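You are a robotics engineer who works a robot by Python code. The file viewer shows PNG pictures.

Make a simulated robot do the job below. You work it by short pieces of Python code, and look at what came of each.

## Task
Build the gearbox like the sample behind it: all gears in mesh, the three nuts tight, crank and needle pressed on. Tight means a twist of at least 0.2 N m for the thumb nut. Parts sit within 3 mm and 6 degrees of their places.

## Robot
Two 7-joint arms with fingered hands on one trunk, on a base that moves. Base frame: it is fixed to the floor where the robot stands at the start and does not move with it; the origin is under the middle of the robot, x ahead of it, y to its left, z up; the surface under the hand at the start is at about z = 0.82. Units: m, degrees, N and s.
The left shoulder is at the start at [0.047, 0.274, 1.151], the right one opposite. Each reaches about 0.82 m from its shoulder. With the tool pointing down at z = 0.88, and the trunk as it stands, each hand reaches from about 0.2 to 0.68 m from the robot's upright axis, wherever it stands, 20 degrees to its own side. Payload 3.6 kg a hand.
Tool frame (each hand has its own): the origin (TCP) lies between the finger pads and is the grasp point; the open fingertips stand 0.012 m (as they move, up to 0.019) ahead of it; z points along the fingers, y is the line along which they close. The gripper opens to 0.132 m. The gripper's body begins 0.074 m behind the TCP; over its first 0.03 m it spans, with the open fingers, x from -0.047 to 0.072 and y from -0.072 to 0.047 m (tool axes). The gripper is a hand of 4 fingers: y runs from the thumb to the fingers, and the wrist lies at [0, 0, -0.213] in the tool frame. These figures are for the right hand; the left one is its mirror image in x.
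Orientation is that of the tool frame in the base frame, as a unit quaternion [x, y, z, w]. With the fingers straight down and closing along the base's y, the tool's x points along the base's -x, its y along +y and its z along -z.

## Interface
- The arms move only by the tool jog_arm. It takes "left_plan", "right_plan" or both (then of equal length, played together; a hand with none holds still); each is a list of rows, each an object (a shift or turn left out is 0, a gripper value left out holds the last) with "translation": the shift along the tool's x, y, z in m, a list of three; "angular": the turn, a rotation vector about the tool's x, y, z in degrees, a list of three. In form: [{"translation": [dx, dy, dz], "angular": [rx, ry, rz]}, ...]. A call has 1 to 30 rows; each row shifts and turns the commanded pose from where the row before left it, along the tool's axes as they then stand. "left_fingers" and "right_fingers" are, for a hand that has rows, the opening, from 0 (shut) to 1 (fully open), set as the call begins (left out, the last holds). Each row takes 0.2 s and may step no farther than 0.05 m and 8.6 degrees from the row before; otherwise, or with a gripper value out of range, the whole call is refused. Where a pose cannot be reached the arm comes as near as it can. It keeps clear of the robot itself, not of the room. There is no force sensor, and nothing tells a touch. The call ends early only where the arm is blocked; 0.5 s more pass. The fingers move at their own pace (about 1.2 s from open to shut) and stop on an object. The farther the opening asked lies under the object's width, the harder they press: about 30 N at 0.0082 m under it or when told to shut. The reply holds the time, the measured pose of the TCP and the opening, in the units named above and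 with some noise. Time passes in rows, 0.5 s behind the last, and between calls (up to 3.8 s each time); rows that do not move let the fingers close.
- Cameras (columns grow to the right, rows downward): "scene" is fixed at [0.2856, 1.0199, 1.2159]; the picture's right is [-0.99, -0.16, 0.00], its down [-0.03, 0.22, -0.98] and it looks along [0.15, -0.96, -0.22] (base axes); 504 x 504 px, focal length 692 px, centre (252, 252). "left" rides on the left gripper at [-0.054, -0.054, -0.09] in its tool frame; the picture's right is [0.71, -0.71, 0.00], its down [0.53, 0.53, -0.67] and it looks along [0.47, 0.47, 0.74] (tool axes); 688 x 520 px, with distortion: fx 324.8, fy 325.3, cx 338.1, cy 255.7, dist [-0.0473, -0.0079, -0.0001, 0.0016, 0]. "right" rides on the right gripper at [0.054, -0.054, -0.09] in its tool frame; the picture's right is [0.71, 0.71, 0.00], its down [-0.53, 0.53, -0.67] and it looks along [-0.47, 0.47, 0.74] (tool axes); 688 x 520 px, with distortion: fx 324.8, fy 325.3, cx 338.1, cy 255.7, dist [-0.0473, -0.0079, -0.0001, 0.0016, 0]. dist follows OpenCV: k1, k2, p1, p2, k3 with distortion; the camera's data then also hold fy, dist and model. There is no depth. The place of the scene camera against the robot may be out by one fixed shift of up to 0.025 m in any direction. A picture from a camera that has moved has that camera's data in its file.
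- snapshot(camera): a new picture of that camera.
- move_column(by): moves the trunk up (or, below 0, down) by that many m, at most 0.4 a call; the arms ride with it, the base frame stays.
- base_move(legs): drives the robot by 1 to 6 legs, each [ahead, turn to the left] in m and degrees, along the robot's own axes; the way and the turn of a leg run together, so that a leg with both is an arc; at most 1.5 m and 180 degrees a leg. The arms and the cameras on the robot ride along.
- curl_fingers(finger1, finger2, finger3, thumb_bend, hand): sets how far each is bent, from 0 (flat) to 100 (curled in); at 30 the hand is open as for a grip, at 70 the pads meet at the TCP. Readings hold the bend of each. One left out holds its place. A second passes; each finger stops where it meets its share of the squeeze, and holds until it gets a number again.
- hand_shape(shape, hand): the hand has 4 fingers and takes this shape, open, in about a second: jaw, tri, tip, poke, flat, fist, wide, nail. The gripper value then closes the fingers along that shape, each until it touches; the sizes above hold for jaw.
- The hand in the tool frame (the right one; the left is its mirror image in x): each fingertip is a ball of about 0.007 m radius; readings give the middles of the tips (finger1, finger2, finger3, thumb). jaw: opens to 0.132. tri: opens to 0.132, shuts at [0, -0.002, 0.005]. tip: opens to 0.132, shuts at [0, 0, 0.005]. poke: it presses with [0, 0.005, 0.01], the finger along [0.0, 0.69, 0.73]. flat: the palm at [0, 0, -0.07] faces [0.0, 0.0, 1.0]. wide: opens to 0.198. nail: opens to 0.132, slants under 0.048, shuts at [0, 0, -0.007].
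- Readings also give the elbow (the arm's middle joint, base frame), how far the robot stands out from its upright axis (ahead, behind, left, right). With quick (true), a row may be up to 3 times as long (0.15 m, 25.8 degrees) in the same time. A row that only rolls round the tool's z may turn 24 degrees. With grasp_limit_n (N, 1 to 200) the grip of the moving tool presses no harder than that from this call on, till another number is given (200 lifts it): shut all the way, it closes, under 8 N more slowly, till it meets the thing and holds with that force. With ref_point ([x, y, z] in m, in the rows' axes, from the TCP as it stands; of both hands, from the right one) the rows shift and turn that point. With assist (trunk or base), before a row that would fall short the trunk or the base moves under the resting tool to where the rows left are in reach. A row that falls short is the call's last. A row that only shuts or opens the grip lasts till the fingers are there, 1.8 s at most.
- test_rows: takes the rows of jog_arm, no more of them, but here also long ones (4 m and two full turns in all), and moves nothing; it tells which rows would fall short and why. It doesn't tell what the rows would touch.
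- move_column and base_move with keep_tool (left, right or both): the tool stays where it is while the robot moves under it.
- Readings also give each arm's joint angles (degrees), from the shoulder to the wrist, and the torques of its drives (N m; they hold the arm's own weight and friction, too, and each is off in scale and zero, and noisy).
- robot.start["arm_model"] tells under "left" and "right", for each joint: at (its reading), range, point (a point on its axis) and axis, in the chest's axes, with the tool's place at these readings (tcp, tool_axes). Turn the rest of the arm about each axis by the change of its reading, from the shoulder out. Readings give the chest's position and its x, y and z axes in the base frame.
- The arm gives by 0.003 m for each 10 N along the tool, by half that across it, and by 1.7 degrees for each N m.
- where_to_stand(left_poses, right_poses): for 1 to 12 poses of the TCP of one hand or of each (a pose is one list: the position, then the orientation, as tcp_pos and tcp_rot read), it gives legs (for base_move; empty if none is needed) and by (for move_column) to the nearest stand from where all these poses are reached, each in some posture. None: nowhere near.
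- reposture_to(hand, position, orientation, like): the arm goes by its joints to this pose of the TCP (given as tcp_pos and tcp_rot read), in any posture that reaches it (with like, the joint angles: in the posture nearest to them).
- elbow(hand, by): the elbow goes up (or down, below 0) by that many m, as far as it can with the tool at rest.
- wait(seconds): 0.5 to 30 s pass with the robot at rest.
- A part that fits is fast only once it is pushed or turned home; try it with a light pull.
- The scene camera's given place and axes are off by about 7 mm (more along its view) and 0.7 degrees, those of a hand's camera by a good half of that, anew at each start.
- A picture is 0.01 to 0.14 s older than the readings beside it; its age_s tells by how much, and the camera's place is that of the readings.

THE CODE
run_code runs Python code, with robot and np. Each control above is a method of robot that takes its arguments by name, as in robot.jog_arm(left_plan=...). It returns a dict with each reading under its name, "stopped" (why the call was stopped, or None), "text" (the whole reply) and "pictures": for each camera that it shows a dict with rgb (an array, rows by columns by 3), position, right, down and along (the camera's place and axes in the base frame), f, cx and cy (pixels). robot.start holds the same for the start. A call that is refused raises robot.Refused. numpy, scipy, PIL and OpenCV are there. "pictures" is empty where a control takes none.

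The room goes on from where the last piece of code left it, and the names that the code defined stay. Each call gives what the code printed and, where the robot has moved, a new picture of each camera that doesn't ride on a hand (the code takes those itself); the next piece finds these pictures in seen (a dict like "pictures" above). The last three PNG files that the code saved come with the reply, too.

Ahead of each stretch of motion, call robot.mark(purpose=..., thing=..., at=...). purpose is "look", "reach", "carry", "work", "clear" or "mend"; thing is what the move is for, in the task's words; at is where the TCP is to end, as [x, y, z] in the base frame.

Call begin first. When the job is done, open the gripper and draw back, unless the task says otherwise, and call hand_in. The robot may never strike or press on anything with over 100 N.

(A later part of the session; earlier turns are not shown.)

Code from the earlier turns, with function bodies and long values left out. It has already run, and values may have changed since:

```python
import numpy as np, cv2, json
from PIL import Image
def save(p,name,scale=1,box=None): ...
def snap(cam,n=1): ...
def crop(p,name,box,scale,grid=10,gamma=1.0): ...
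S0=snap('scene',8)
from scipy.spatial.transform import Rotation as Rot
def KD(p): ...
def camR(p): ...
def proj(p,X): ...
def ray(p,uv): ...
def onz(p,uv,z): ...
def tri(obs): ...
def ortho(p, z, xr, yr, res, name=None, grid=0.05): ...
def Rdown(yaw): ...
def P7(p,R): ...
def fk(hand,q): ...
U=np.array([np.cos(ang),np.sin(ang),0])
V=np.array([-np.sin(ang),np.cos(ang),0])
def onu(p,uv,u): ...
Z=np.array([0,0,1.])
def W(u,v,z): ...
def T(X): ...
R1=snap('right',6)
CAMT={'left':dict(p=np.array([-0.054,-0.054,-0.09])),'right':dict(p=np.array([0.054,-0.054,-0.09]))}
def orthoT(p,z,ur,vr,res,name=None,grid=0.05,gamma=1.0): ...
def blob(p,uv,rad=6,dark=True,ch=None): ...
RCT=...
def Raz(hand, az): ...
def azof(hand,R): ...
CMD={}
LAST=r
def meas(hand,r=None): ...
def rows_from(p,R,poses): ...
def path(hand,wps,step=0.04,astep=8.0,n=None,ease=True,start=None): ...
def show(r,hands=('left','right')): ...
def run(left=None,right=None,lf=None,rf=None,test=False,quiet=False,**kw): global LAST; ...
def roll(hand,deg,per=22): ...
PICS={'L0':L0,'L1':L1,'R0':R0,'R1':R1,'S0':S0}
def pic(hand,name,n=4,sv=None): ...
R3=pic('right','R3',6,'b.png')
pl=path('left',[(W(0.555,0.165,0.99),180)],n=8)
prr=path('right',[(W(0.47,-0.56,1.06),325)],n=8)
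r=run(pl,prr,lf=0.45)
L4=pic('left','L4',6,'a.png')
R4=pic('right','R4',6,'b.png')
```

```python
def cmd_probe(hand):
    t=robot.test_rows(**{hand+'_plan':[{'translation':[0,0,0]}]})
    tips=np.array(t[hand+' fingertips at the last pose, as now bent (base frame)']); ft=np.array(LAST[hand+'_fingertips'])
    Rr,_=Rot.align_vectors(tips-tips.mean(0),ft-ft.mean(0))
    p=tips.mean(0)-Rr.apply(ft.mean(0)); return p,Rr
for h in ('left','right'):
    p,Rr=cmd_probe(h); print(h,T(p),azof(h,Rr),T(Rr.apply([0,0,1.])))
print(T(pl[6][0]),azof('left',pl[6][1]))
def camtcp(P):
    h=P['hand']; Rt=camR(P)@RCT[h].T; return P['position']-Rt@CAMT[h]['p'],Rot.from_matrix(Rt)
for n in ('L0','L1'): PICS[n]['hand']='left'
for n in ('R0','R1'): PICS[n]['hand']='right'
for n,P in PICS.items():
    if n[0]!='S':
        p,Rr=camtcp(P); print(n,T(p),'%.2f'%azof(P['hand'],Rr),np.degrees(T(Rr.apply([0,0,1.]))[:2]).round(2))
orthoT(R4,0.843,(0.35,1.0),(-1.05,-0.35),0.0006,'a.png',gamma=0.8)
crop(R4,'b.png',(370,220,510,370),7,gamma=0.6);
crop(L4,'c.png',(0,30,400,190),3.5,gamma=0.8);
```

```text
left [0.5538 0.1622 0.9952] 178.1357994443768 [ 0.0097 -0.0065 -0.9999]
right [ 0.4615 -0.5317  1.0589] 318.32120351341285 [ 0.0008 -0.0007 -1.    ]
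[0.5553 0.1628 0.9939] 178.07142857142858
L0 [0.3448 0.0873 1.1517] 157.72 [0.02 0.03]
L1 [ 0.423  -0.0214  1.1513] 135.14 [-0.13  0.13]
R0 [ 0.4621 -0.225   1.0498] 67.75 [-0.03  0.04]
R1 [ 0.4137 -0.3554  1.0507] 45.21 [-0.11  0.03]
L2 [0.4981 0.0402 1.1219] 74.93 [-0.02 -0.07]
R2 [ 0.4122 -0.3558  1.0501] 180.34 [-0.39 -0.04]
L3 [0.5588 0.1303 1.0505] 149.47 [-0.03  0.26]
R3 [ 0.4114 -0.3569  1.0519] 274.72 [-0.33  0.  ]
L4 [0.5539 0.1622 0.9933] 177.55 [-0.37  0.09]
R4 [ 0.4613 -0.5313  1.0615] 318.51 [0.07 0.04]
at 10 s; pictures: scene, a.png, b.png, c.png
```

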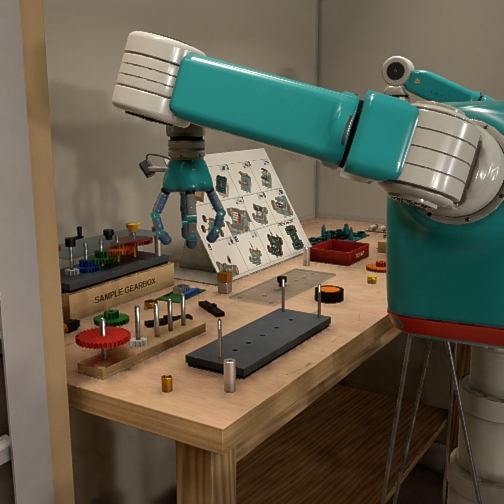

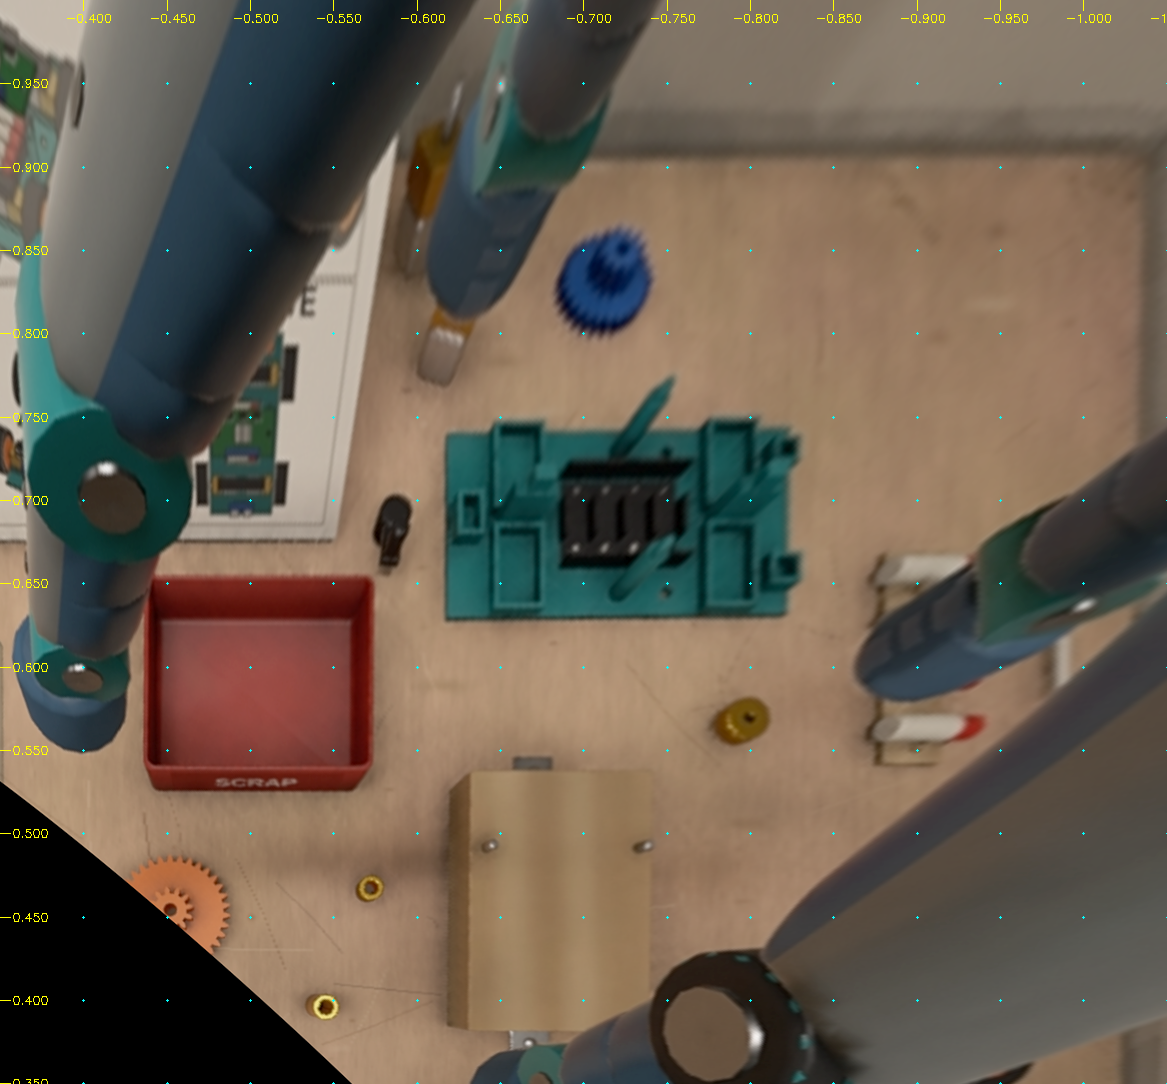

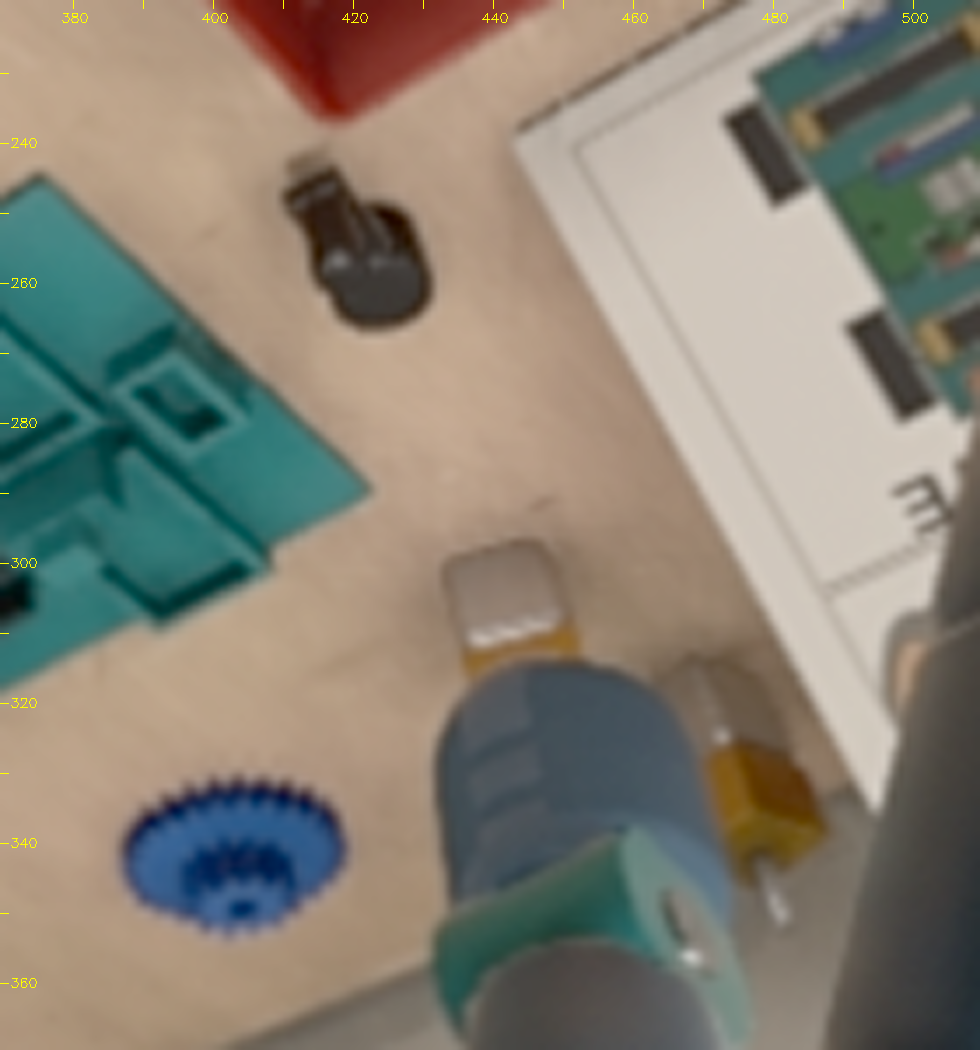

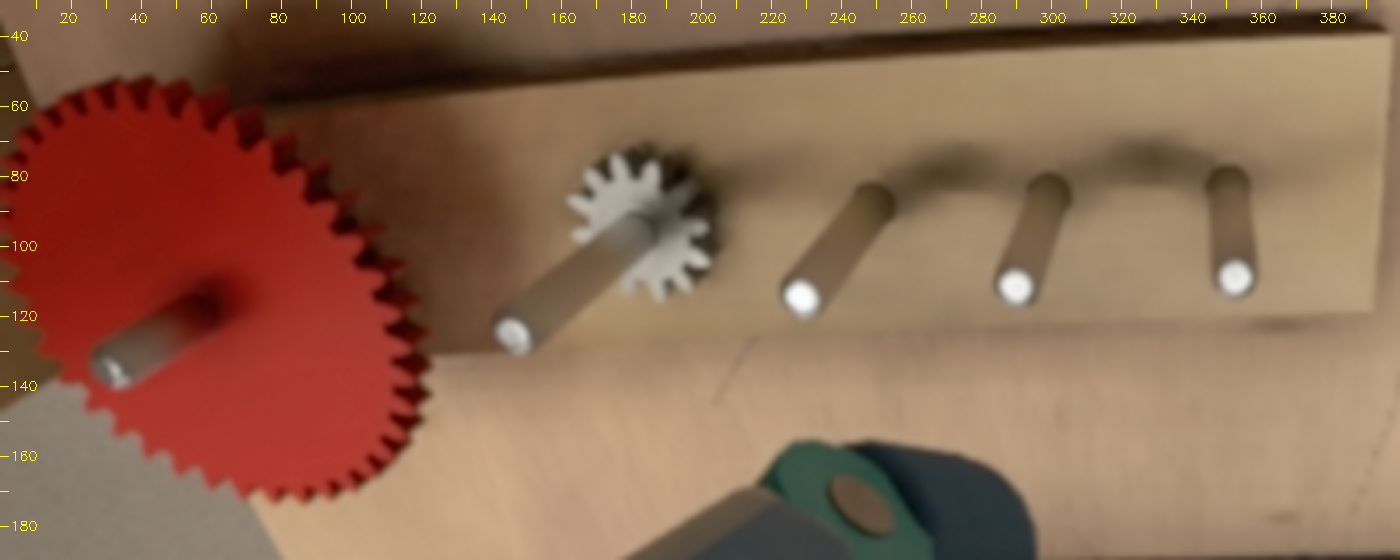

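```python
from scipy.optimize import least_squares
CMD['left']=pl[6]
CMD['right']=(W(0.4615,-0.5315,1.0603),Raz('right',318.45))
OBS={}
def add(name,picn,uv2,rad=None,dark=True,ch=None,sig=0.35,half=True):
    uv=np.array(uv2,float)/2-0.25 if half else np.array(uv2,float)
    if rad: uv=blob(PICS[picn],uv,rad,dark,ch)
    OBS.setdefault(name,{})[picn]=(uv,sig)
for pn,L,rad in [('L0',[(398,81),(458,47)],7),('L1',[(444,395),(474,361),(510,321),(553,272),(605,214)],6),('L2',[(860,407),(854,357),(848,295),(840,216),(829,117)],7),('L3',[(667,474),(725,447),(794,416),(875,380),(971,337)],7),('L4',[(580,496),(658,495),(744,493),(841,490)],7)]:
    for i,x in enumerate(L): add('h%d'%(i+1),pn,x,rad,sig=0.2)
add('h4','R0',(892,614),5,sig=0.3); add('h5','R0',(880,569),5,sig=0.3)
for pn,L in [('L2',[(618,422),(637,467),(653,511)]),('L3',[(607,229),(532,276),(464,319),(379,381)]),('L4',[(706,217),(580,222),(458,229),(292,250)])]:
    for n,x in zip('abcw',L): add('sh'+n,pn,x,{'L2':4,'L3':6,'L4':8}[pn],False,[0,0,1],sig=0.5 if pn=='L2' else 0.3)
add('stN','L1',(693,250),4,False,[0,0,1],0.6); add('stN','L2',(936,24),5,False,[0,0,1],0.6)
for pn,x,rad in [('L1',(81,190),4),('L2',(541,512),3),('L3',(285,101),7)]: add('nut2',pn,x,rad,sig=0.7)
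for pn,x,rad in [('L1',(430,525),2.5),('L2',(952,521),2.5),('L3',(584,610),2.5)]: add('pilA',pn,x,rad,sig=0.6)
for pn,x,rad in [('L1',(38,17),5),('L2',(425,446),3),('R0',(573,749),2),('R1',(822,812),2)]: add('green',pn,x,rad,ch=[0,1,0],sig=0.7)
for pn,x,rad in [('R1',(430,82),8),('R2',(927,68),8),('R3',(745,386),6)]: add('orange',pn,x,rad,ch=[1,0,0],sig=0.4)
add('orange','R4',(819,12),sig=0.8)
for pn,x in [('R1',(703,254)),('R2',(603,140)),('R3',(724,101))]: add('needle',pn,x,sig=0.8)
for pn,x in [('R2',(1221,44)),('R3',(737,545)),('R4',(620,242))]: add('spS',pn,x,sig=0.8)
for pn,x in [('R3',(626,520)),('R4',(543,67))]: add('spL',pn,x,sig=0.8)
for pn,x in [('R3',(811,733)),('R4',(493,572))]: add('nut3',pn,x,sig=0.8)
for n,x in zip(['t0','t1','t2','t3','t5'],[(331,43),(390,139),(440,220),(488,300),(577,445)]): add(n,'R0',x,7,False,[1,0,-0.5],0.4)
for n,x in zip(['t0','t1','t2','t3','t5'],[(514,423),(568,463),(615,498),(663,532),(758,601)]): add(n,'R1',x,6,False,[1,0,-0.5],0.4)
add('t0','R3',(1090,40),9,False,[1,0,-0.5],0.5); add('t0','R4',(1203,50),8,False,[1,0,-0.5],0.5)
add('tc1','R0',(212,68),sig=0.7);add('tc1','R1',(443,461),sig=0.7);add('tc1','R4',(1204,170),sig=0.7)
add('tc2','R1',(548,348),sig=0.7);add('tc2','R3',(928,168),sig=0.7)
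add('tc3','R0',(691,484),sig=0.7);add('tc3','R1',(858,603),sig=0.7);add('tc3','L4',(1229,285),sig=0.7);add('tc3','L3',(1150,20),sig=0.7)
add('tc4','R0',(544,531),sig=0.7);add('tc4','R1',(751,664),sig=0.7);add('tc4','L4',(1341,3),sig=0.9)
add('wheel','R0',(752,311),sig=0.7);add('wheel','R1',(868,489),sig=0.7)
for pn,x in [('L1',(441,578)),('L2',(1002,556)),('L3',(533,645)),('R1',(1295,725))]: add('corner',pn,x,sig=0.8)
EPOCH={'L0':1,'R0':1}  # pictures before the base move
HE={'left':np.zeros(6),'right':np.zeros(6)}
def corrected(P,he,dp=None,eb=None):
    Q=dict(P); R=camR(P); p=P['position'].copy()
    if dp is not None: p=p+dp[:3]; R=Rot.from_rotvec(dp[3:]).as_matrix()@R
    p=p+R@he[:3]; R=R@Rot.from_rotvec(he[3:]).as_matrix()
    if eb is not None:
        Rz=Rot.from_euler('z',eb[2]).as_matrix(); p=Rz@p+[eb[0],eb[1],0]; R=Rz@R
    Q['position']=p; Q['right'],Q['down'],Q['along']=R.T; return Q
PTS={}; DP={}; EB={}
def BA(extra=None,verbose=True,sp=0.0007,sr=0.0022):
    names=[n for n in OBS if len(OBS[n])>=2]; pn=sorted({p for n in names for p in OBS[n]}); ep=sorted({EPOCH[p] for p in pn if p in EPOCH})
    X0=[PTS[n] if n in PTS else tri([(PICS[p],OBS[n][p][0]) for p in OBS[n]])[0] for n in names]
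    x0=np.r_[HE['left'],HE['right'],np.ravel([DP.get(p,np.zeros(6)) for p in pn]),np.ravel([EB.get(e,np.zeros(3)) for e in ep]),np.ravel(X0)]
    by={p:[(i,)+OBS[n][p] for i,n in enumerate(names) if p in OBS[n]] for p in pn}
    by={p:(np.array([b[0] for b in v]),np.array([b[1] for b in v]),np.array([b[2] for b in v])) for p,v in by.items()}
    def unpack(x):
        he={'left':x[:6],'right':x[6:12]}; k=12; dp=dict(zip(pn,x[k:k+6*len(pn)].reshape(-1,6))); k+=6*len(pn)
        eb=dict(zip(ep,x[k:k+3*len(ep)].reshape(-1,3))); k+=3*len(ep)
        return he,dp,eb,x[k:].reshape(-1,3)
    def f(x,det=False):
        he,dp,eb,X=unpack(x); res=[]; D={}
        for p in pn:
            Q=corrected(PICS[p],he[PICS[p]['hand']],dp[p],eb.get(EPOCH.get(p)))
            e=proj(Q,X[by[p][0]])-by[p][1]; D[p]=e
            e=e/by[p][2][:,None]; e=np.sign(e)*np.sqrt(8*(np.sqrt(1+e*e/4)-1))
            res+=[e.ravel(),dp[p][:3]/sp,dp[p][3:]/sr]
        for h in he: res+=[he[h][:3]/0.003,he[h][3:]/0.006]
        for e in eb: res+=[eb[e]/[0.003,0.003,0.004]]
        if extra: res.append(np.array(extra(dict(zip(names,X)),he)))
        return D if det else np.concatenate(res)
    s=least_squares(f,x0,x_scale=1e-3,max_nfev=30); he,dp,eb,X=unpack(s.x)
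    HE.update(he); DP.update(dp); EB.update(eb); PTS.update(zip(names,X))
    sd=np.sqrt(np.diag(np.linalg.inv(s.jac.T@s.jac)))
    if verbose:
        print('cost',s.cost,len(s.fun)-len(s.x))
        for i,h in enumerate(he): print(h,(he[h][:3]*1e3).round(2),np.degrees(he[h][3:]).round(2),'sd',(sd[6*i:6*i+3]*1e3).round(2),np.degrees(sd[6*i+3:6*i+6]).round(2))
        print('eb',eb)
        D=f(s.x,True)
        for p in pn:
            bad=[(names[i],e.round(1).tolist()) for i,e,sg in zip(by[p][0],D[p],by[p][2]) if np.abs(e).max()>2.5*sg]
            print(p,(dp[p][:3]*1e3).round(1),np.degrees(dp[p][3:]).round(2),'rms %.2f'%np.sqrt((D[p]**2).mean()),bad)
        for n,x,s_ in zip(names,X,sd[-3*len(names):].reshape(-1,3)): print(n,T(x),(s_*1e3).round(1))
def cam(n): 
    P=PICS[n]; return corrected(P,HE[P['hand']],DP.get(n),EB.get(EPOCH.get(n)))
BA()
print([round(np.linalg.norm(PTS['h%d'%(i+1)]-PTS['h%d'%i]),4) for i in range(1,5)])
```

```text
cost 232.8263362648332 93
left [-5.59  1.36 -3.16] [ 0.08 -0.19 -0.32] sd [0.92 1.77 1.88] [0.17 0.15 0.17]
right [ 0.12 -1.58  3.46] [-0.15  0.22  0.01] sd [0.88 1.9  1.71] [0.19 0.15 0.14]
eb {1: array([ 0.0021, -0.0035,  0.0102])}
L0 [-0.4 -0.5 -0.1] [-0.11  0.08 -0.02] rms 0.10 []
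L1 [ 0.8 -0.   0.2] [ 0.02 -0.19 -0.07] rms 0.09 []
L2 [ 0.3  0.4 -0.1] [ 0.09  0.03 -0.04] rms 0.53 [('shc', [-1.9, -1.8])]
L3 [-0.2 -0.3  0.1] [0.06 0.   0.02] rms 0.17 []
L4 [0.3 0.4 0.1] [ 0.02 -0.06  0.12] rms 0.05 []
R0 [ 0.5  0.3 -0.1] [-0.03 -0.06  0.17] rms 0.43 []
R1 [-0.8 -0.9  0.5] [-0.1   0.07  0.22] rms 0.74 [('orange', [-2.1, -0.5])]
R2 [-0.3  0.2  0.7] [-0.03  0.09  0.04] rms 0.65 []
R3 [-0.6 -1.  -1.7] [-0.07  0.22 -0.12] rms 8.60 [('t0', [-5.0, 31.8])]
R4 [0.5 1.3 0.5] [ 0.21 -0.21 -0.28] rms 1.78 [('orange', [1.2, -5.6]), ('t0', [0.2, 1.6])]
h1 [0.4288 0.2214 0.8487] [1.  1.  2.5]
h2 [0.4289 0.1836 0.8488] [0.9 1.  2.5]
h3 [0.4287 0.1419 0.8484] [0.9 0.9 2.5]
h4 [0.4287 0.0961 0.8484] [0.8 0.8 2.4]
h5 [0.4286 0.0465 0.8482] [0.8 0.7 2.4]
sha [0.5724 0.1608 0.8992] [0.9 0.9 2.5]
shb [0.5723 0.1959 0.8989] [0.9 1.  2.6]
shc [0.5722 0.231  0.8989] [1.  1.2 2.8]
shw [0.5725 0.2751 0.9091] [1.1 2.  3.4]
stN [0.3927 0.0105 0.9081] [1.8 2.3 8.2]
nut2 [0.6721 0.2601 0.8442] [1.8 1.8 3.9]
pilA [0.3752 0.3158 0.8748] [1.2 2.2 3. ]
green [0.7198 0.1721 0.8558] [2.9 1.7 3.5]
orange [ 0.452  -0.4485  0.857 ] [0.6 0.8 3.1]
needle [ 0.4252 -0.3278  0.8535] [0.6 0.7 3.4]
spS [ 0.4669 -0.5662  0.848 ] [0.9 1.7 3.5]
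spL [ 0.3986 -0.5378  0.8642] [1.1 1.3 3.5]
nut3 [ 0.5628 -0.7813  0.8535] [1.6 7.4 5.9]
t0 [ 0.5867 -0.3185  0.8089] [1.7 0.7 3.3]
t1 [ 0.5851 -0.2777  0.8117] [1.9 0.8 3.6]
t2 [ 0.584  -0.2384  0.8136] [2.  0.9 3.6]
t3 [ 0.583  -0.1953  0.8152] [2.1 1.1 3.7]
t5 [ 0.5795 -0.0985  0.8213] [2.7 1.9 4. ]
tc1 [ 0.6402 -0.3343  0.8102] [2.2 0.9 3.6]
tc2 [ 0.5126 -0.3448  0.8461] [1.2 0.8 3.7]
tc3 [ 0.5222 -0.0561  0.8328] [0.9 0.9 2.4]
tc4 [ 0.6249 -0.0537  0.8326] [1.1 1.  2.5]
wheel [ 0.4552 -0.1479  0.835 ] [1.6 2.  4.1]
corner [0.3191 0.4128 0.8322] [1.5 3.4 3.4]
[np.float64(0.0378), np.float64(0.0417), np.float64(0.0458), np.float64(0.0497)]
at 10 s; pictures: none, as the robot has not moved
```

```python
OBS['t1']['R3']=OBS['t0'].pop('R3'); 
for n in ['t0','t1','t2','t3','t5','tc1','wheel']: PTS.pop(n)
BA()
print([round(np.linalg.norm(PTS['h%d'%(i+1)]-PTS['h%d'%i]),4) for i in range(1,5)])
print([round(np.linalg.norm(PTS[a]-PTS[b]),4) for a,b in [('t0','t1'),('t1','t2'),('t2','t3'),('t3','t5')]])
```

```text
cost 21.793903281345322 93
left [-4.2  -0.57 -1.44] [ 0.28 -0.36 -0.11] sd [0.91 1.77 1.88] [0.17 0.15 0.16]
right [0.09 0.71 1.67] [ 0.62 -0.05  0.  ] sd [0.91 1.89 1.7 ] [0.18 0.15 0.14]
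eb {1: array([-0.0008, -0.0005,  0.001 ])}
L0 [-0.1  0.3  0.1] [0.08 0.03 0.02] rms 0.03 []
L1 [ 0.1 -0.   0.4] [ 0.03 -0.05 -0.08] rms 0.13 []
L2 [ 0.1 -0.4  0.1] [-0.03  0.02 -0.04] rms 0.48 [('shc', [-1.7, -1.6])]
L3 [-0.3 -0.5 -0.2] [-0.    0.01 -0.  ] rms 0.13 []
L4 [ 0.1  0.3 -0.4] [-0.08 -0.06  0.09] rms 0.07 []
R0 [ 0.1 -0.3  0.4] [-0.03 -0.03 -0.03] rms 0.16 []
R1 [-0.2  0.3 -0.5] [-0.02  0.13  0.06] rms 0.18 []
R2 [-0.2  0.3 -0.1] [ 0.05  0.03 -0.05] rms 0.12 []
R3 [ 0.1  0.4 -0. ] [ 0.09 -0.04  0.  ] rms 0.13 []
R4 [ 0.4 -0.4  0.1] [-0.07 -0.07  0.01] rms 0.18 []
h1 [0.4284 0.2209 0.8425] [1.  1.1 2.5]
h2 [0.4283 0.1829 0.8425] [0.9 1.  2.5]
h3 [0.4279 0.1408 0.8424] [0.9 0.9 2.4]
h4 [0.4277 0.0947 0.8426] [0.8 0.8 2.4]
h5 [0.4273 0.0447 0.8426] [0.8 0.7 2.4]
sha [0.5727 0.1592 0.8941] [0.9 0.9 2.5]
shb [0.5727 0.1947 0.8935] [0.9 1.  2.6]
shc [0.5727 0.2302 0.8931] [1.  1.2 2.8]
shw [0.5731 0.2752 0.9028] [1.1 2.1 3.5]
stN [0.3906 0.0091 0.902 ] [1.8 2.3 8.2]
nut2 [0.6742 0.2597 0.8366] [1.9 1.8 3.9]
pilA [0.3749 0.3163 0.8683] [1.2 2.3 3. ]
green [0.7244 0.1723 0.8455] [2.9 1.7 3.4]
orange [ 0.4536 -0.4513  0.8442] [0.6 0.7 3. ]
needle [ 0.4262 -0.3246  0.8392] [0.6 0.7 3.3]
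spS [ 0.4685 -0.573   0.8352] [0.9 1.7 3.5]
spL [ 0.3961 -0.5423  0.8529] [1.1 1.3 3.6]
nut3 [ 0.5717 -0.8047  0.832 ] [1.6 7.9 6.3]
t0 [ 0.5731 -0.3273  0.8257] [1.3 0.6 3.1]
t1 [ 0.5727 -0.2875  0.8267] [1.4 0.6 3.2]
t2 [ 0.5729 -0.2493  0.8266] [1.6 0.7 3.4]
t3 [ 0.5731 -0.2072  0.8261] [1.8 0.9 3.5]
t5 [ 0.5725 -0.1114  0.8278] [2.4 1.7 3.9]
tc1 [ 0.6247 -0.3425  0.8264] [1.7 0.8 3.3]
tc2 [ 0.5208 -0.3432  0.8264] [1.2 0.8 3.7]
tc3 [ 0.5211 -0.0593  0.8277] [0.9 0.8 2.4]
tc4 [ 0.6248 -0.0583  0.8272] [1.  1.  2.4]
wheel [ 0.4503 -0.1593  0.8448] [1.4 1.8 3.9]
corner [0.3197 0.4134 0.8253] [1.5 3.3 3.4]
[np.float64(0.0381), np.float64(0.042), np.float64(0.0462), np.float64(0.05)]
[np.float64(0.0398), np.float64(0.0382), np.float64(0.0421), np.float64(0.0959)]
at 10 s; pictures: none, as the robot has not moved
```

```python
def ok(left=None,right=None):
    P={'left':left,'right':right}; N=max(len(x) for x in P.values() if x); a={}
    for h in P:
        if P[h]: a[h+'_plan']=rows_from(*CMD[h],list(P[h])+[P[h][-1]]*(N-len(P[h])))
    t=robot.test_rows(**a)
    if 'fall short' in t['text']: print(t['text']); return False
    return True
def go(left=None,right=None,**kw):
    if not ok(left,right): raise RuntimeError('not in reach')
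    return run(left,right,**kw)
def hold(hand,n=1): return [CMD[hand]]*n
robot.mark(purpose='reach',thing='first plain shaft',at=W(0.5727,0.1592,0.891).tolist())
r=go(path('left',[(W(0.5735,0.1595,0.93),180),(W(0.5735,0.1595,0.912),180)],step=0.025),lf=0.22)
L5=pic('left','L5',6,'a.png'); print(r['left_fingertips'],r['left_bend'])
S=snap('scene',4); crop(S,'b.png',(110,210,260,360),6);
```

```text
left T [0.5717 0.1588 0.9132] cmd [0.5735 0.1595 0.912 ] az 179.6 tilt [0.1  0.06] w 0.0293 q [94.3, 41.1, -88.7, 87.0, -80.4, 76.9, 17.5] elb [0.416 0.395 1.187]
["left joints allow a turn about the tool's z of: [190.0, -180.0]"]
[[-0.0202, -0.0001, 0.005], [-0.0008, 0.0197, 0.0052], [0.0198, 0.0007, 0.0052], [-0.0006, -0.0198, 0.0047]] [63.0, 63.0, 63.0, 61.0]
at 11 s; pictures: scene, a.png, b.png
```

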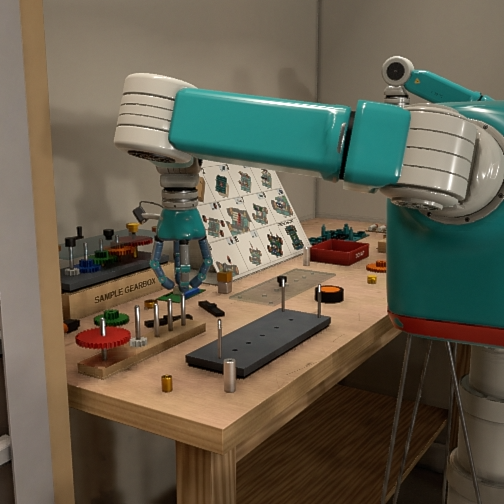

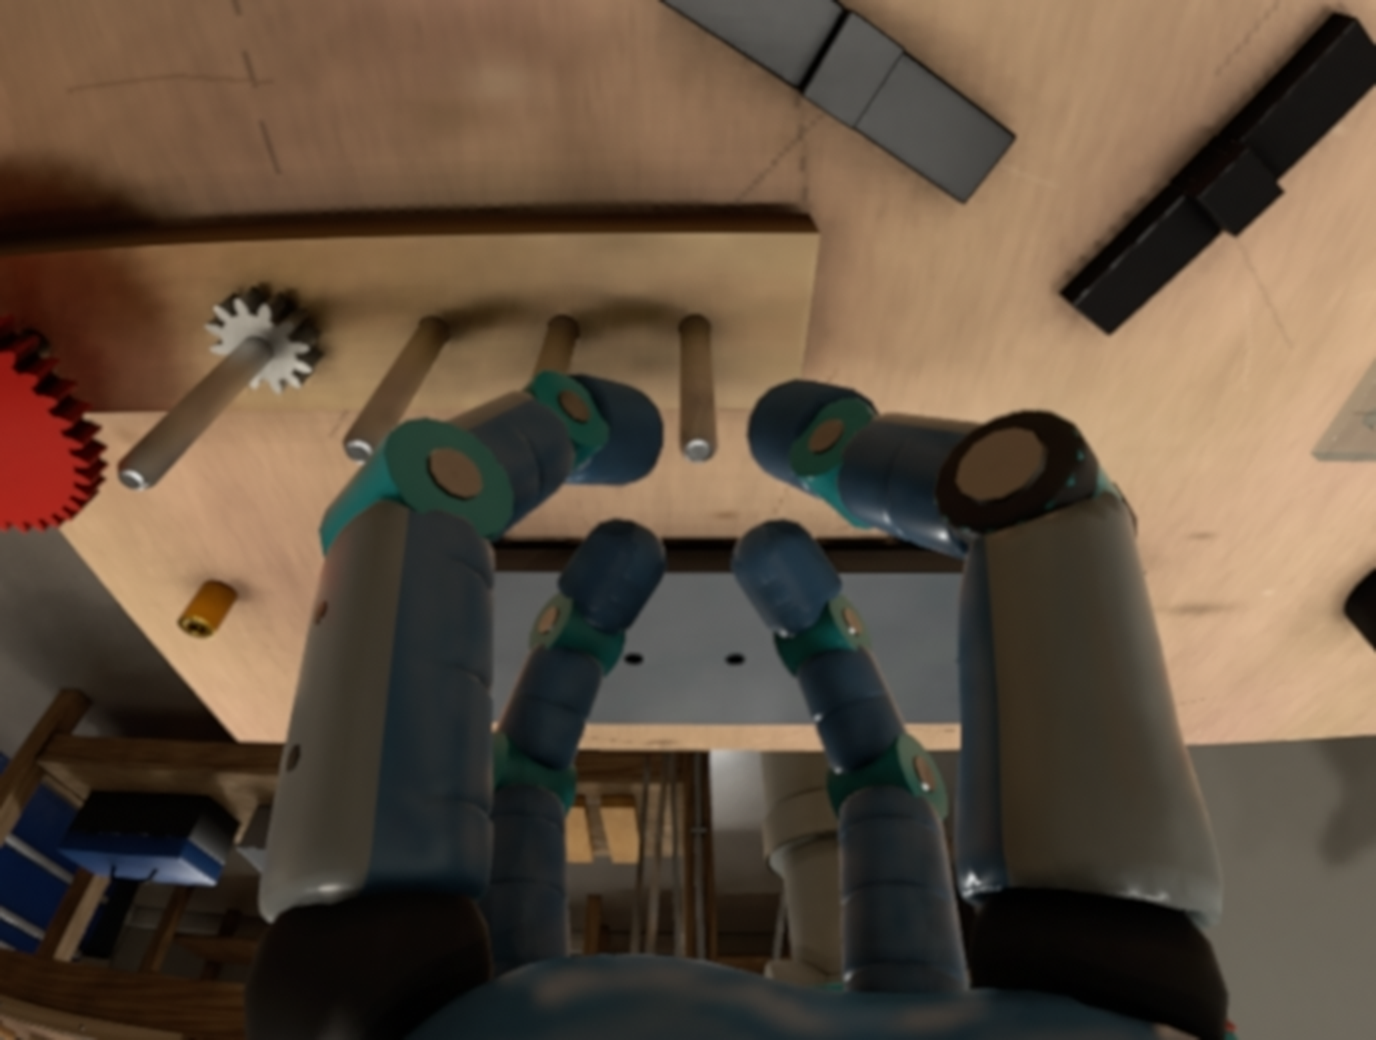

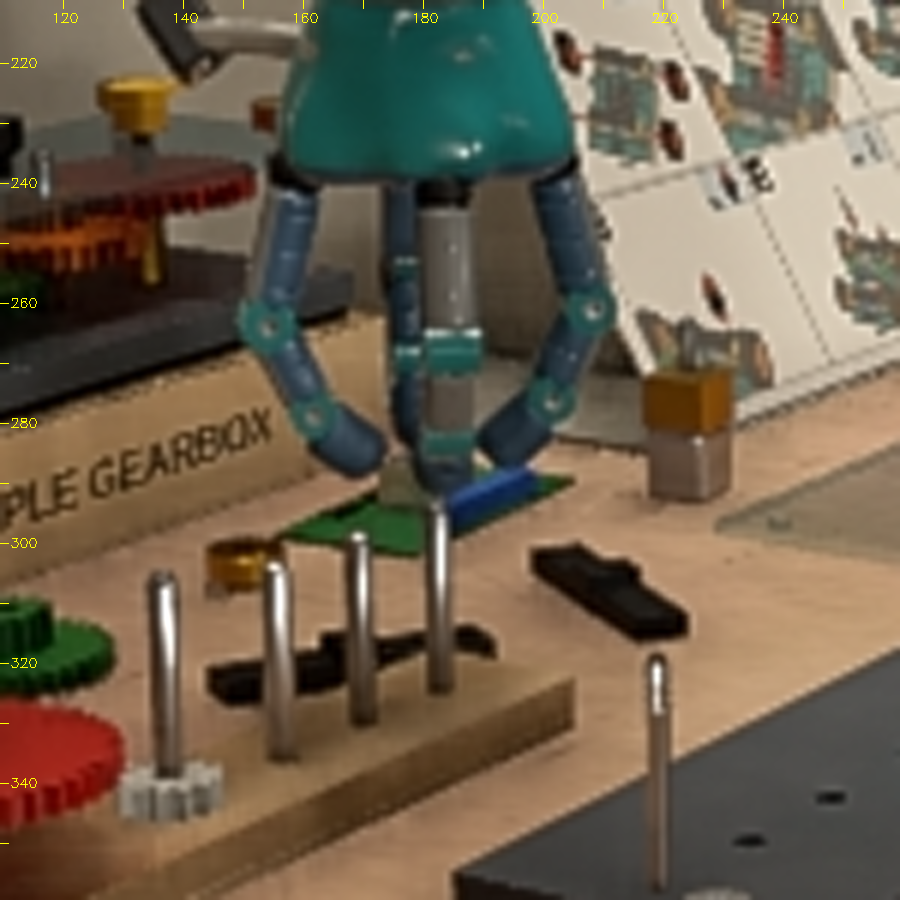

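```python
for n,x in zip('acw',[(698,449),(359,451),(132,477)]): add('sh'+n,'L5',x,sig=0.6)
add('h3','L5',(633,659),7,sig=0.3); add('h4','L5',(735,659),7,sig=0.3)
add('tc3','L5',(1313,459),sig=0.8)
add('bar1','L5',(1110,335),sig=0.7); add('bar1','L4',(1035,167),sig=0.7); add('bar1','L3',(836,34),sig=0.9)
add('bar2','L5',(965,204),sig=0.7); add('bar2','L4',(907,54),sig=0.7)
add('rk1','L5',(819,233),sig=0.7); add('rk1','L4',(795,78),sig=0.7); add('rk1','L3',(649,91),sig=0.7)
del OBS['shc']['L2']
BA(verbose=True)
def tool_of(Q):
    # true tool pose belonging to a corrected camera
    h=Q['hand']; he=HE[h]; R=camR(Q)@Rot.from_rotvec(he[3:]).as_matrix().T; p=Q['position']-R@he[:3]
    Rt=R@RCT[h].T; return p-Rt@CAMT[h]['p'],Rot.from_matrix(Rt)
def sphere_outline(Q,c,rad,n=60):
    d=c-Q['position']; D=np.linalg.norm(d); d/=D; a=np.cross(d,Q['down']); a/=np.linalg.norm(a); b=np.cross(d,a)
    t=np.linspace(0,2*np.pi,n); s=rad/D
    return Q['position']+D*(np.sqrt(1-s*s)*d+s*(np.cos(t)[:,None]*a+np.sin(t)[:,None]*b))
def circ(c,rad,n=48,ax=None):
    ax=Z if ax is None else ax/np.linalg.norm(ax); a=np.cross(V,ax); a/=np.linalg.norm(a); b=np.cross(ax,a)
    t=np.linspace(0,2*np.pi,n); return c+rad*(np.cos(t)[:,None]*a+np.sin(t)[:,None]*b)
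def over(Q,name,box,scale,curves,gamma=0.7,grid=10):
    a=crop(Q,name,box,scale,grid,gamma)
    cols=[(0,255,0),(255,0,255),(0,255,255),(255,128,0),(255,255,255)]
    for i,c in enumerate(curves):
        col=cols[0]
        if isinstance(c,tuple): c,k=c; col=cols[k]
        uv=(proj(Q,c)-box[:2]+0.5)*scale-0.5
        if len(uv)==1: cv2.drawMarker(a,tuple(int(round(x)) for x in uv[0]),col,cv2.MARKER_CROSS,10,1)
        else:
            for q in uv:
                if abs(q).max()<5000: cv2.circle(a,(int(round(q[0]*16)),int(round(q[1]*16))),14,col,-1,cv2.LINE_AA,4)
    Image.fromarray(a).save(name); return a
Q=cam('L5'); p,Rr=tool_of(Q); print(T(p))
over(Q,'a.png',(260,140,440,330),6,[sphere_outline(Q,p+Rr.apply(t),0.007) for t in L5['r']['left_fingertips']]+[(circ(PTS['sha'],0.003,20),1),(p+np.outer(np.linspace(0,0.075,16),Rr.apply([0,0,1.])),2)],gamma=0.6);
```

```text
cost 739.119427533933 110
left [-3.61 -0.99 -1.71] [ 0.19 -0.37 -0.19] sd [0.86 1.74 1.85] [0.16 0.14 0.15]
right [0.03 0.7  1.63] [ 0.62 -0.02 -0.03] sd [0.9  1.88 1.7 ] [0.18 0.14 0.14]
eb {1: array([-0.0008, -0.0003,  0.0011])}
L0 [-0.1  0.3  0.1] [0.08 0.02 0.01] rms 0.04 []
L1 [0.1 0.1 0.3] [ 0.02 -0.04 -0.11] rms 0.15 []
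L2 [ 0.1 -0.4  0.3] [-0.03  0.02 -0.06] rms 0.17 []
L3 [-0.3 -0.5 -0. ] [ 0.01  0.02 -0.12] rms 0.90 [('bar1', [4.8, -0.4])]
L4 [-0.3  0.3 -0.7] [ 0.01 -0.07 -0.04] rms 1.82 [('bar1', [-3.2, -8.6])]
L5 [ 0.4 -0.1  0.1] [-0.08 -0.    0.31] rms 17.06 [('h3', [48.8, -0.1]), ('h4', [53.4, -0.1]), ('tc3', [-2.4, 0.4])]
R0 [ 0.1 -0.3  0.4] [-0.04 -0.03 -0.03] rms 0.20 []
R1 [-0.2  0.3 -0.5] [-0.01  0.13  0.07] rms 0.18 []
R2 [-0.2  0.3 -0.1] [ 0.06  0.03 -0.05] rms 0.12 []
R3 [ 0.1  0.4 -0. ] [ 0.09 -0.04  0.  ] rms 0.14 []
R4 [ 0.4 -0.4  0.1] [-0.07 -0.08  0.01] rms 0.18 []
h1 [0.4281 0.2211 0.8426] [0.9 0.9 2.4]
h2 [0.4279 0.183  0.8426] [0.8 0.8 2.4]
h3 [0.4275 0.1411 0.8423] [0.8 0.8 2.4]
h4 [0.4272 0.0949 0.8424] [0.8 0.7 2.4]
h5 [0.427  0.0447 0.8426] [0.8 0.7 2.4]
sha [0.5727 0.1588 0.8946] [0.8 0.8 2.4]
shb [0.5727 0.1943 0.8939] [0.9 0.9 2.5]
shc [0.5733 0.2288 0.8957] [0.9 1.  2.5]
shw [0.5734 0.2739 0.9043] [1.  1.2 2.6]
stN [0.3902 0.009  0.9018] [1.7 2.3 8.1]
nut2 [0.6742 0.2598 0.8366] [1.7 1.8 3.8]
pilA [0.3742 0.317  0.8681] [1.2 2.2 3. ]
green [0.7242 0.1727 0.8455] [2.8 1.6 3.4]
orange [ 0.4537 -0.4512  0.8441] [0.6 0.7 3. ]
needle [ 0.4261 -0.3245  0.8391] [0.6 0.6 3.3]
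spS [ 0.4686 -0.573   0.8351] [0.9 1.7 3.5]
spL [ 0.3961 -0.5424  0.8528] [1.1 1.3 3.6]
nut3 [ 0.5722 -0.8049  0.8318] [1.6 7.9 6.3]
t0 [ 0.5731 -0.3271  0.8256] [1.2 0.6 3.1]
t1 [ 0.5726 -0.2873  0.8266] [1.4 0.6 3.2]
t2 [ 0.5729 -0.2491  0.8265] [1.6 0.7 3.3]
t3 [ 0.573  -0.207   0.8261] [1.8 0.9 3.5]
t5 [ 0.5723 -0.1112  0.8279] [2.4 1.6 3.8]
tc1 [ 0.6247 -0.3423  0.8263] [1.7 0.8 3.3]
tc2 [ 0.5208 -0.3431  0.8263] [1.2 0.8 3.7]
tc3 [ 0.521  -0.0593  0.828 ] [0.9 0.8 2.3]
tc4 [ 0.6243 -0.0578  0.827 ] [1.  0.9 2.4]
wheel [ 0.4501 -0.1592  0.8448] [1.4 1.8 3.9]
corner [0.3189 0.4145 0.8251] [1.4 3.3 3.4]
bar1 [0.5789 0.0548 0.8555] [1.5 1.1 3.1]
bar2 [0.6036 0.0919 0.8342] [1.3 1.1 3.8]
rk1 [0.5977 0.1282 0.8389] [0.9 0.8 2.9]
[0.5737 0.1583 0.9122]
at 11 s; pictures: a.png
```

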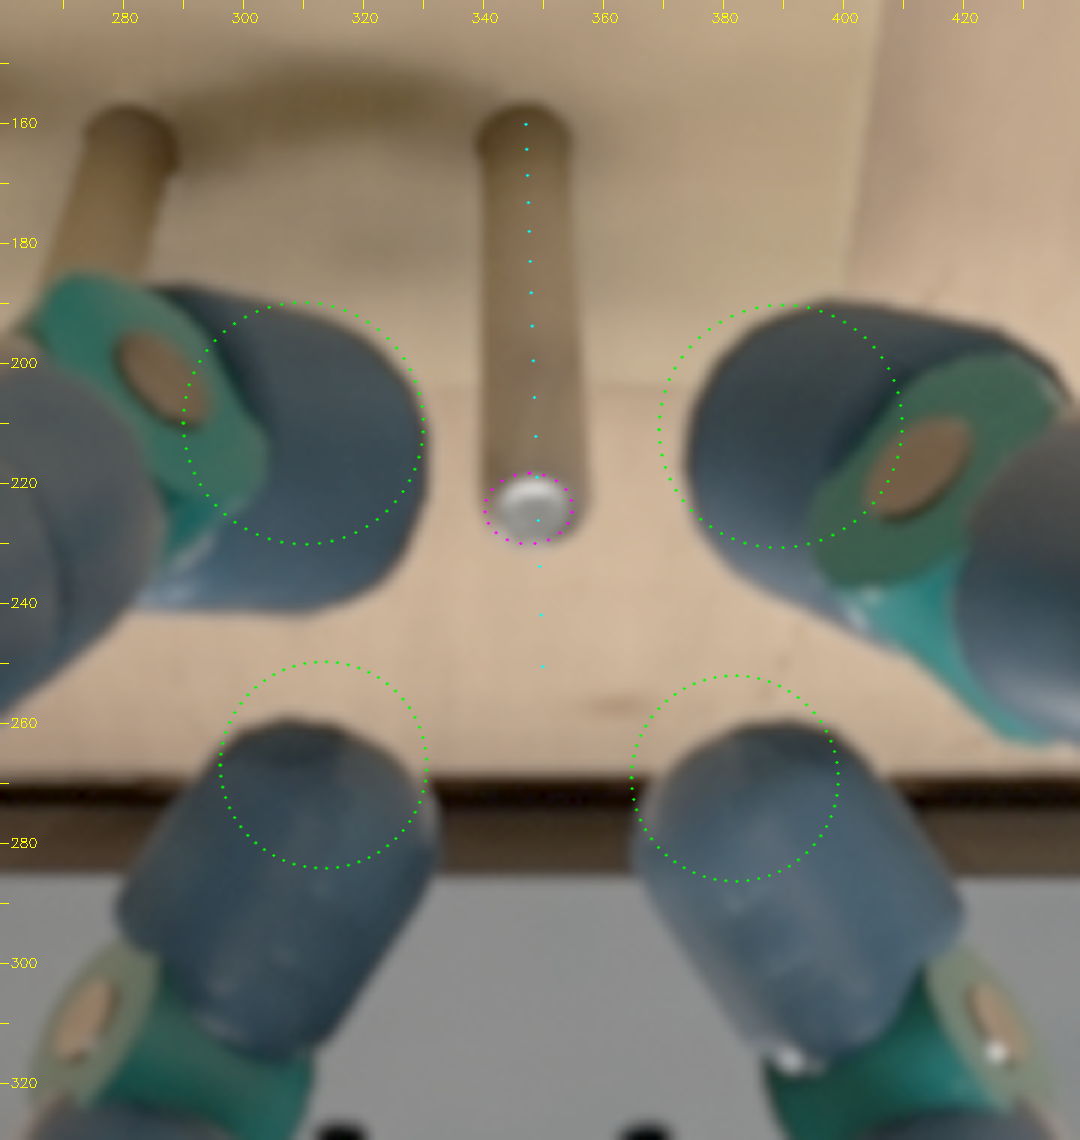

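```python
OBS['h2']['L5']=OBS['h3'].pop('L5'); OBS['h3']['L5']=OBS['h4'].pop('L5'); del OBS['bar1']['L3']; del OBS['bar1']; 
BA(verbose=False)
Q=cam('L5'); p,Rr=tool_of(Q); print(T(p),T(PTS['sha']),T(PTS['shb']),T(PTS['shc']),T(PTS['shw']),HE['left'])
d=PTS['sha']-p; tgt=CMD['left'][0]+[d[0],d[1],0]; tgt[2]=0.889; print(T(tgt))
r=go(path('left',[(tgt,180)],step=0.012))
r=run(hold('left',1),lf=0.0,grasp_limit_n=20)
print(r['left_fingertips'],r['left_bend'],r['t'])
L6=pic('left','L6',6); crop(L6,'a.png',(240,130,460,330),5,gamma=0.7)
S=snap('scene',4); crop(S,'b.png',(130,250,240,350),8);
```

```text
[0.5734 0.1585 0.9119] [0.5727 0.159  0.8946] [0.5727 0.1944 0.8941] [0.5732 0.2292 0.8952] [0.5732 0.2746 0.9037] [-0.0038 -0.001  -0.0017  0.0035 -0.0066 -0.0032]
[0.5728 0.1599 0.889 ]
left T [0.5719 0.1586 0.8897] cmd [0.5728 0.1599 0.889 ] az 179.6 tilt [0.1  0.06] w 0.0294 q [92.4, 40.3, -89.7, 86.8, -82.1, 75.0, 17.9] elb [0.421 0.395 1.173]
["left joints allow a turn about the tool's z of: [190.0, -180.0]"]
left T [0.5718 0.1588 0.89  ] cmd [0.5728 0.1599 0.889 ] az 179.6 tilt [0.1  0.06] w 0.003 q [92.4, 40.3, -89.6, 86.8, -82.1, 75.0, 17.9] elb [0.42  0.397 1.177]
["left joints allow a turn about the tool's z of: [190.0, -180.0]"]
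[[-0.008, 0.0003, 0.0046], [-0.0004, 0.0085, 0.0056], [0.0077, -0.0011, 0.0055], [0.0003, -0.0067, 0.0051]] [69.0, 68.0, 69.0, 69.0] 13.8
at 14 s; pictures: scene, a.png, b.png
```

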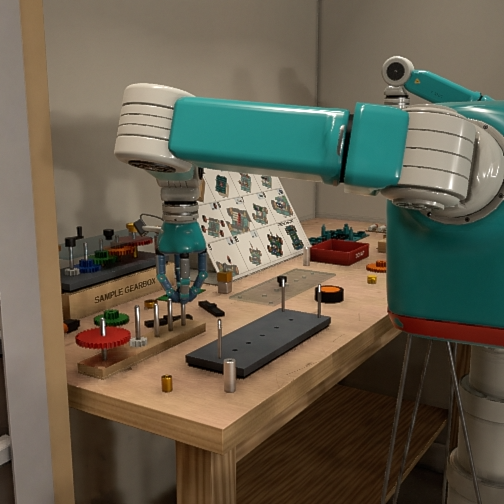

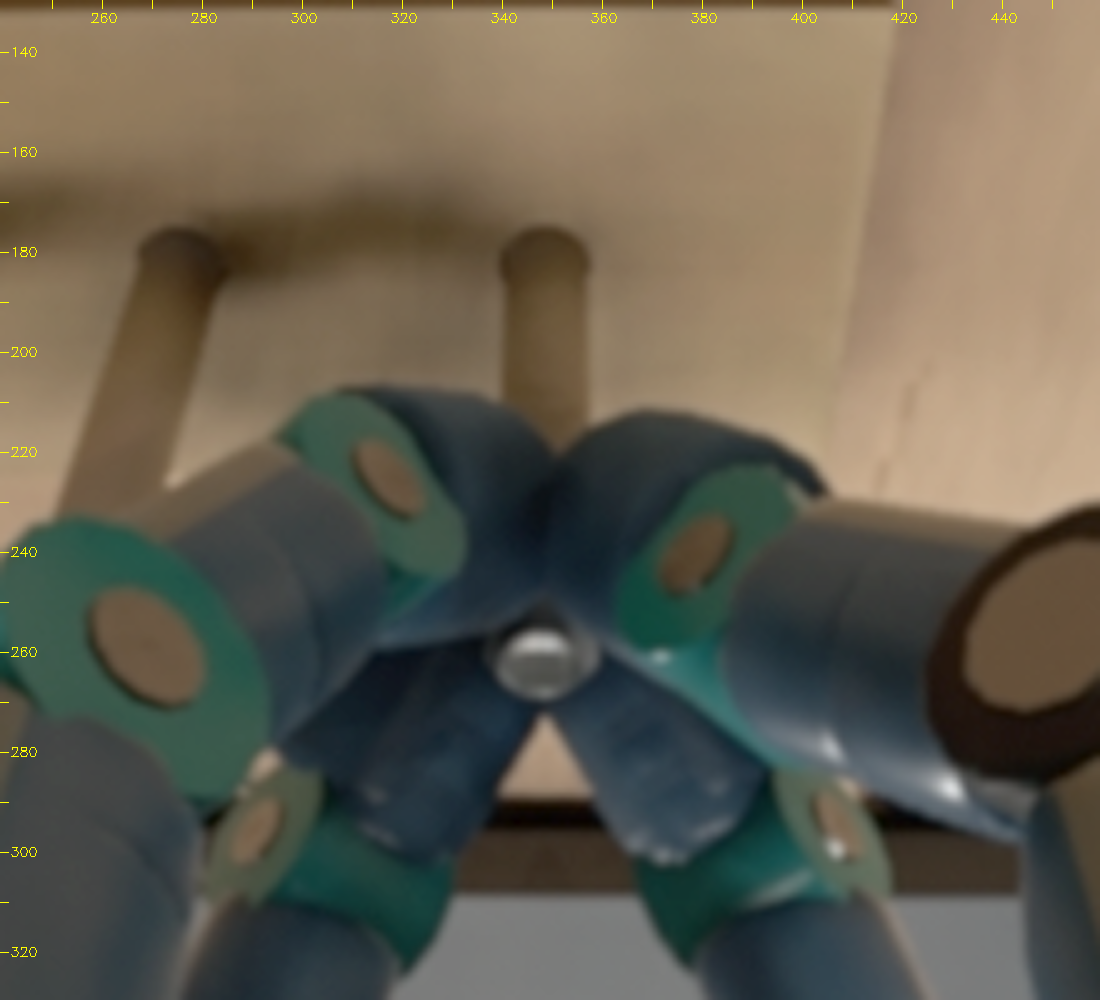

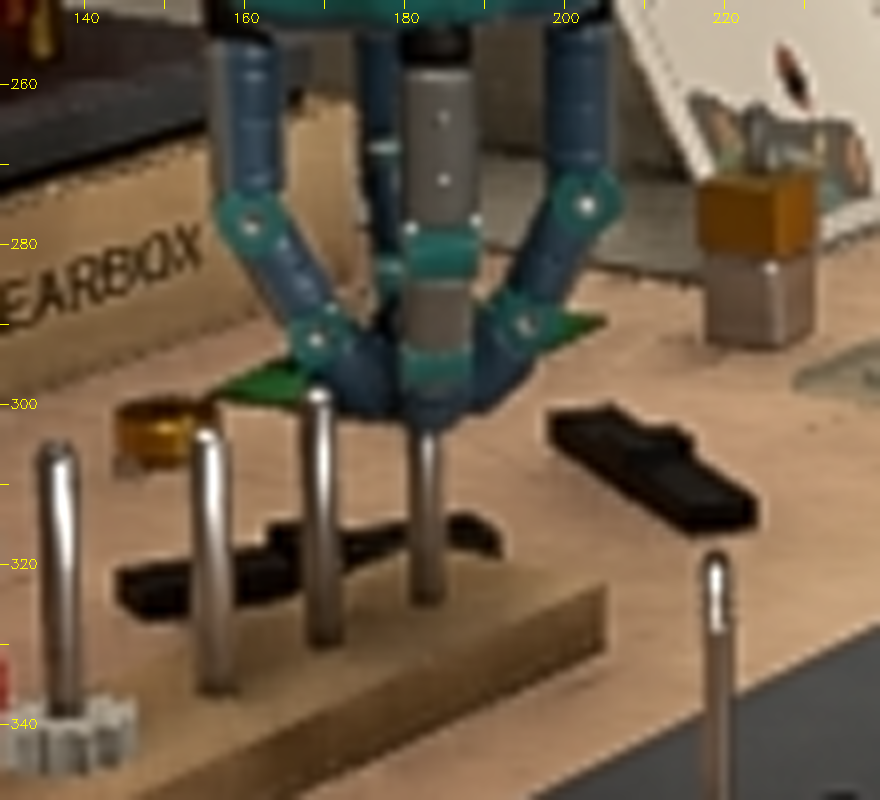

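```python
robot.mark(purpose='carry',thing='first plain shaft',at=W(0.4275,0.095,0.895).tolist())
p0=CMD['left'][0]; h4=PTS['h4']
up=path('left',[(p0+Z*0.022,180)],step=0.012,ease=False)
tr=path('left',[(p0+Z*0.04-U*0.015,180),(np.r_[h4[:2],0.93]+U*0.02+V*0.008,180),(np.r_[h4[:2],0.916],180)],step=0.035,start=up[-1])
r=go(up+tr)
L7=pic('left','L7',6,'c.png'); crop(L7,'a.png',(240,110,460,310),5,gamma=0.7)
S7=snap('scene',6); crop(S7,'b.png',(220,260,330,360),8)
print(r['left_fingertips'],r['left_bend'],r['t'])
```

```text
left T [0.4256 0.096  0.9176] cmd [0.4277 0.0946 0.916 ] az 179.7 tilt [ 0.16 -0.03] w 0.0028 q [100.4, 38.8, -88.7, 115.5, -82.7, 73.5, 49.5] elb [0.42  0.374 1.215]
["left joints allow a turn about the tool's z of: [220.0, -190.0]"]
[[-0.0037, -0.0001, 0.0028], [-0.0002, 0.0122, 0.0069], [0.0076, -0.0001, 0.0038], [0.0, -0.0028, 0.0028]] [72.0, 66.0, 70.0, 72.0] 15.9
at 16 s; pictures: scene, c.png, a.png, b.png
```

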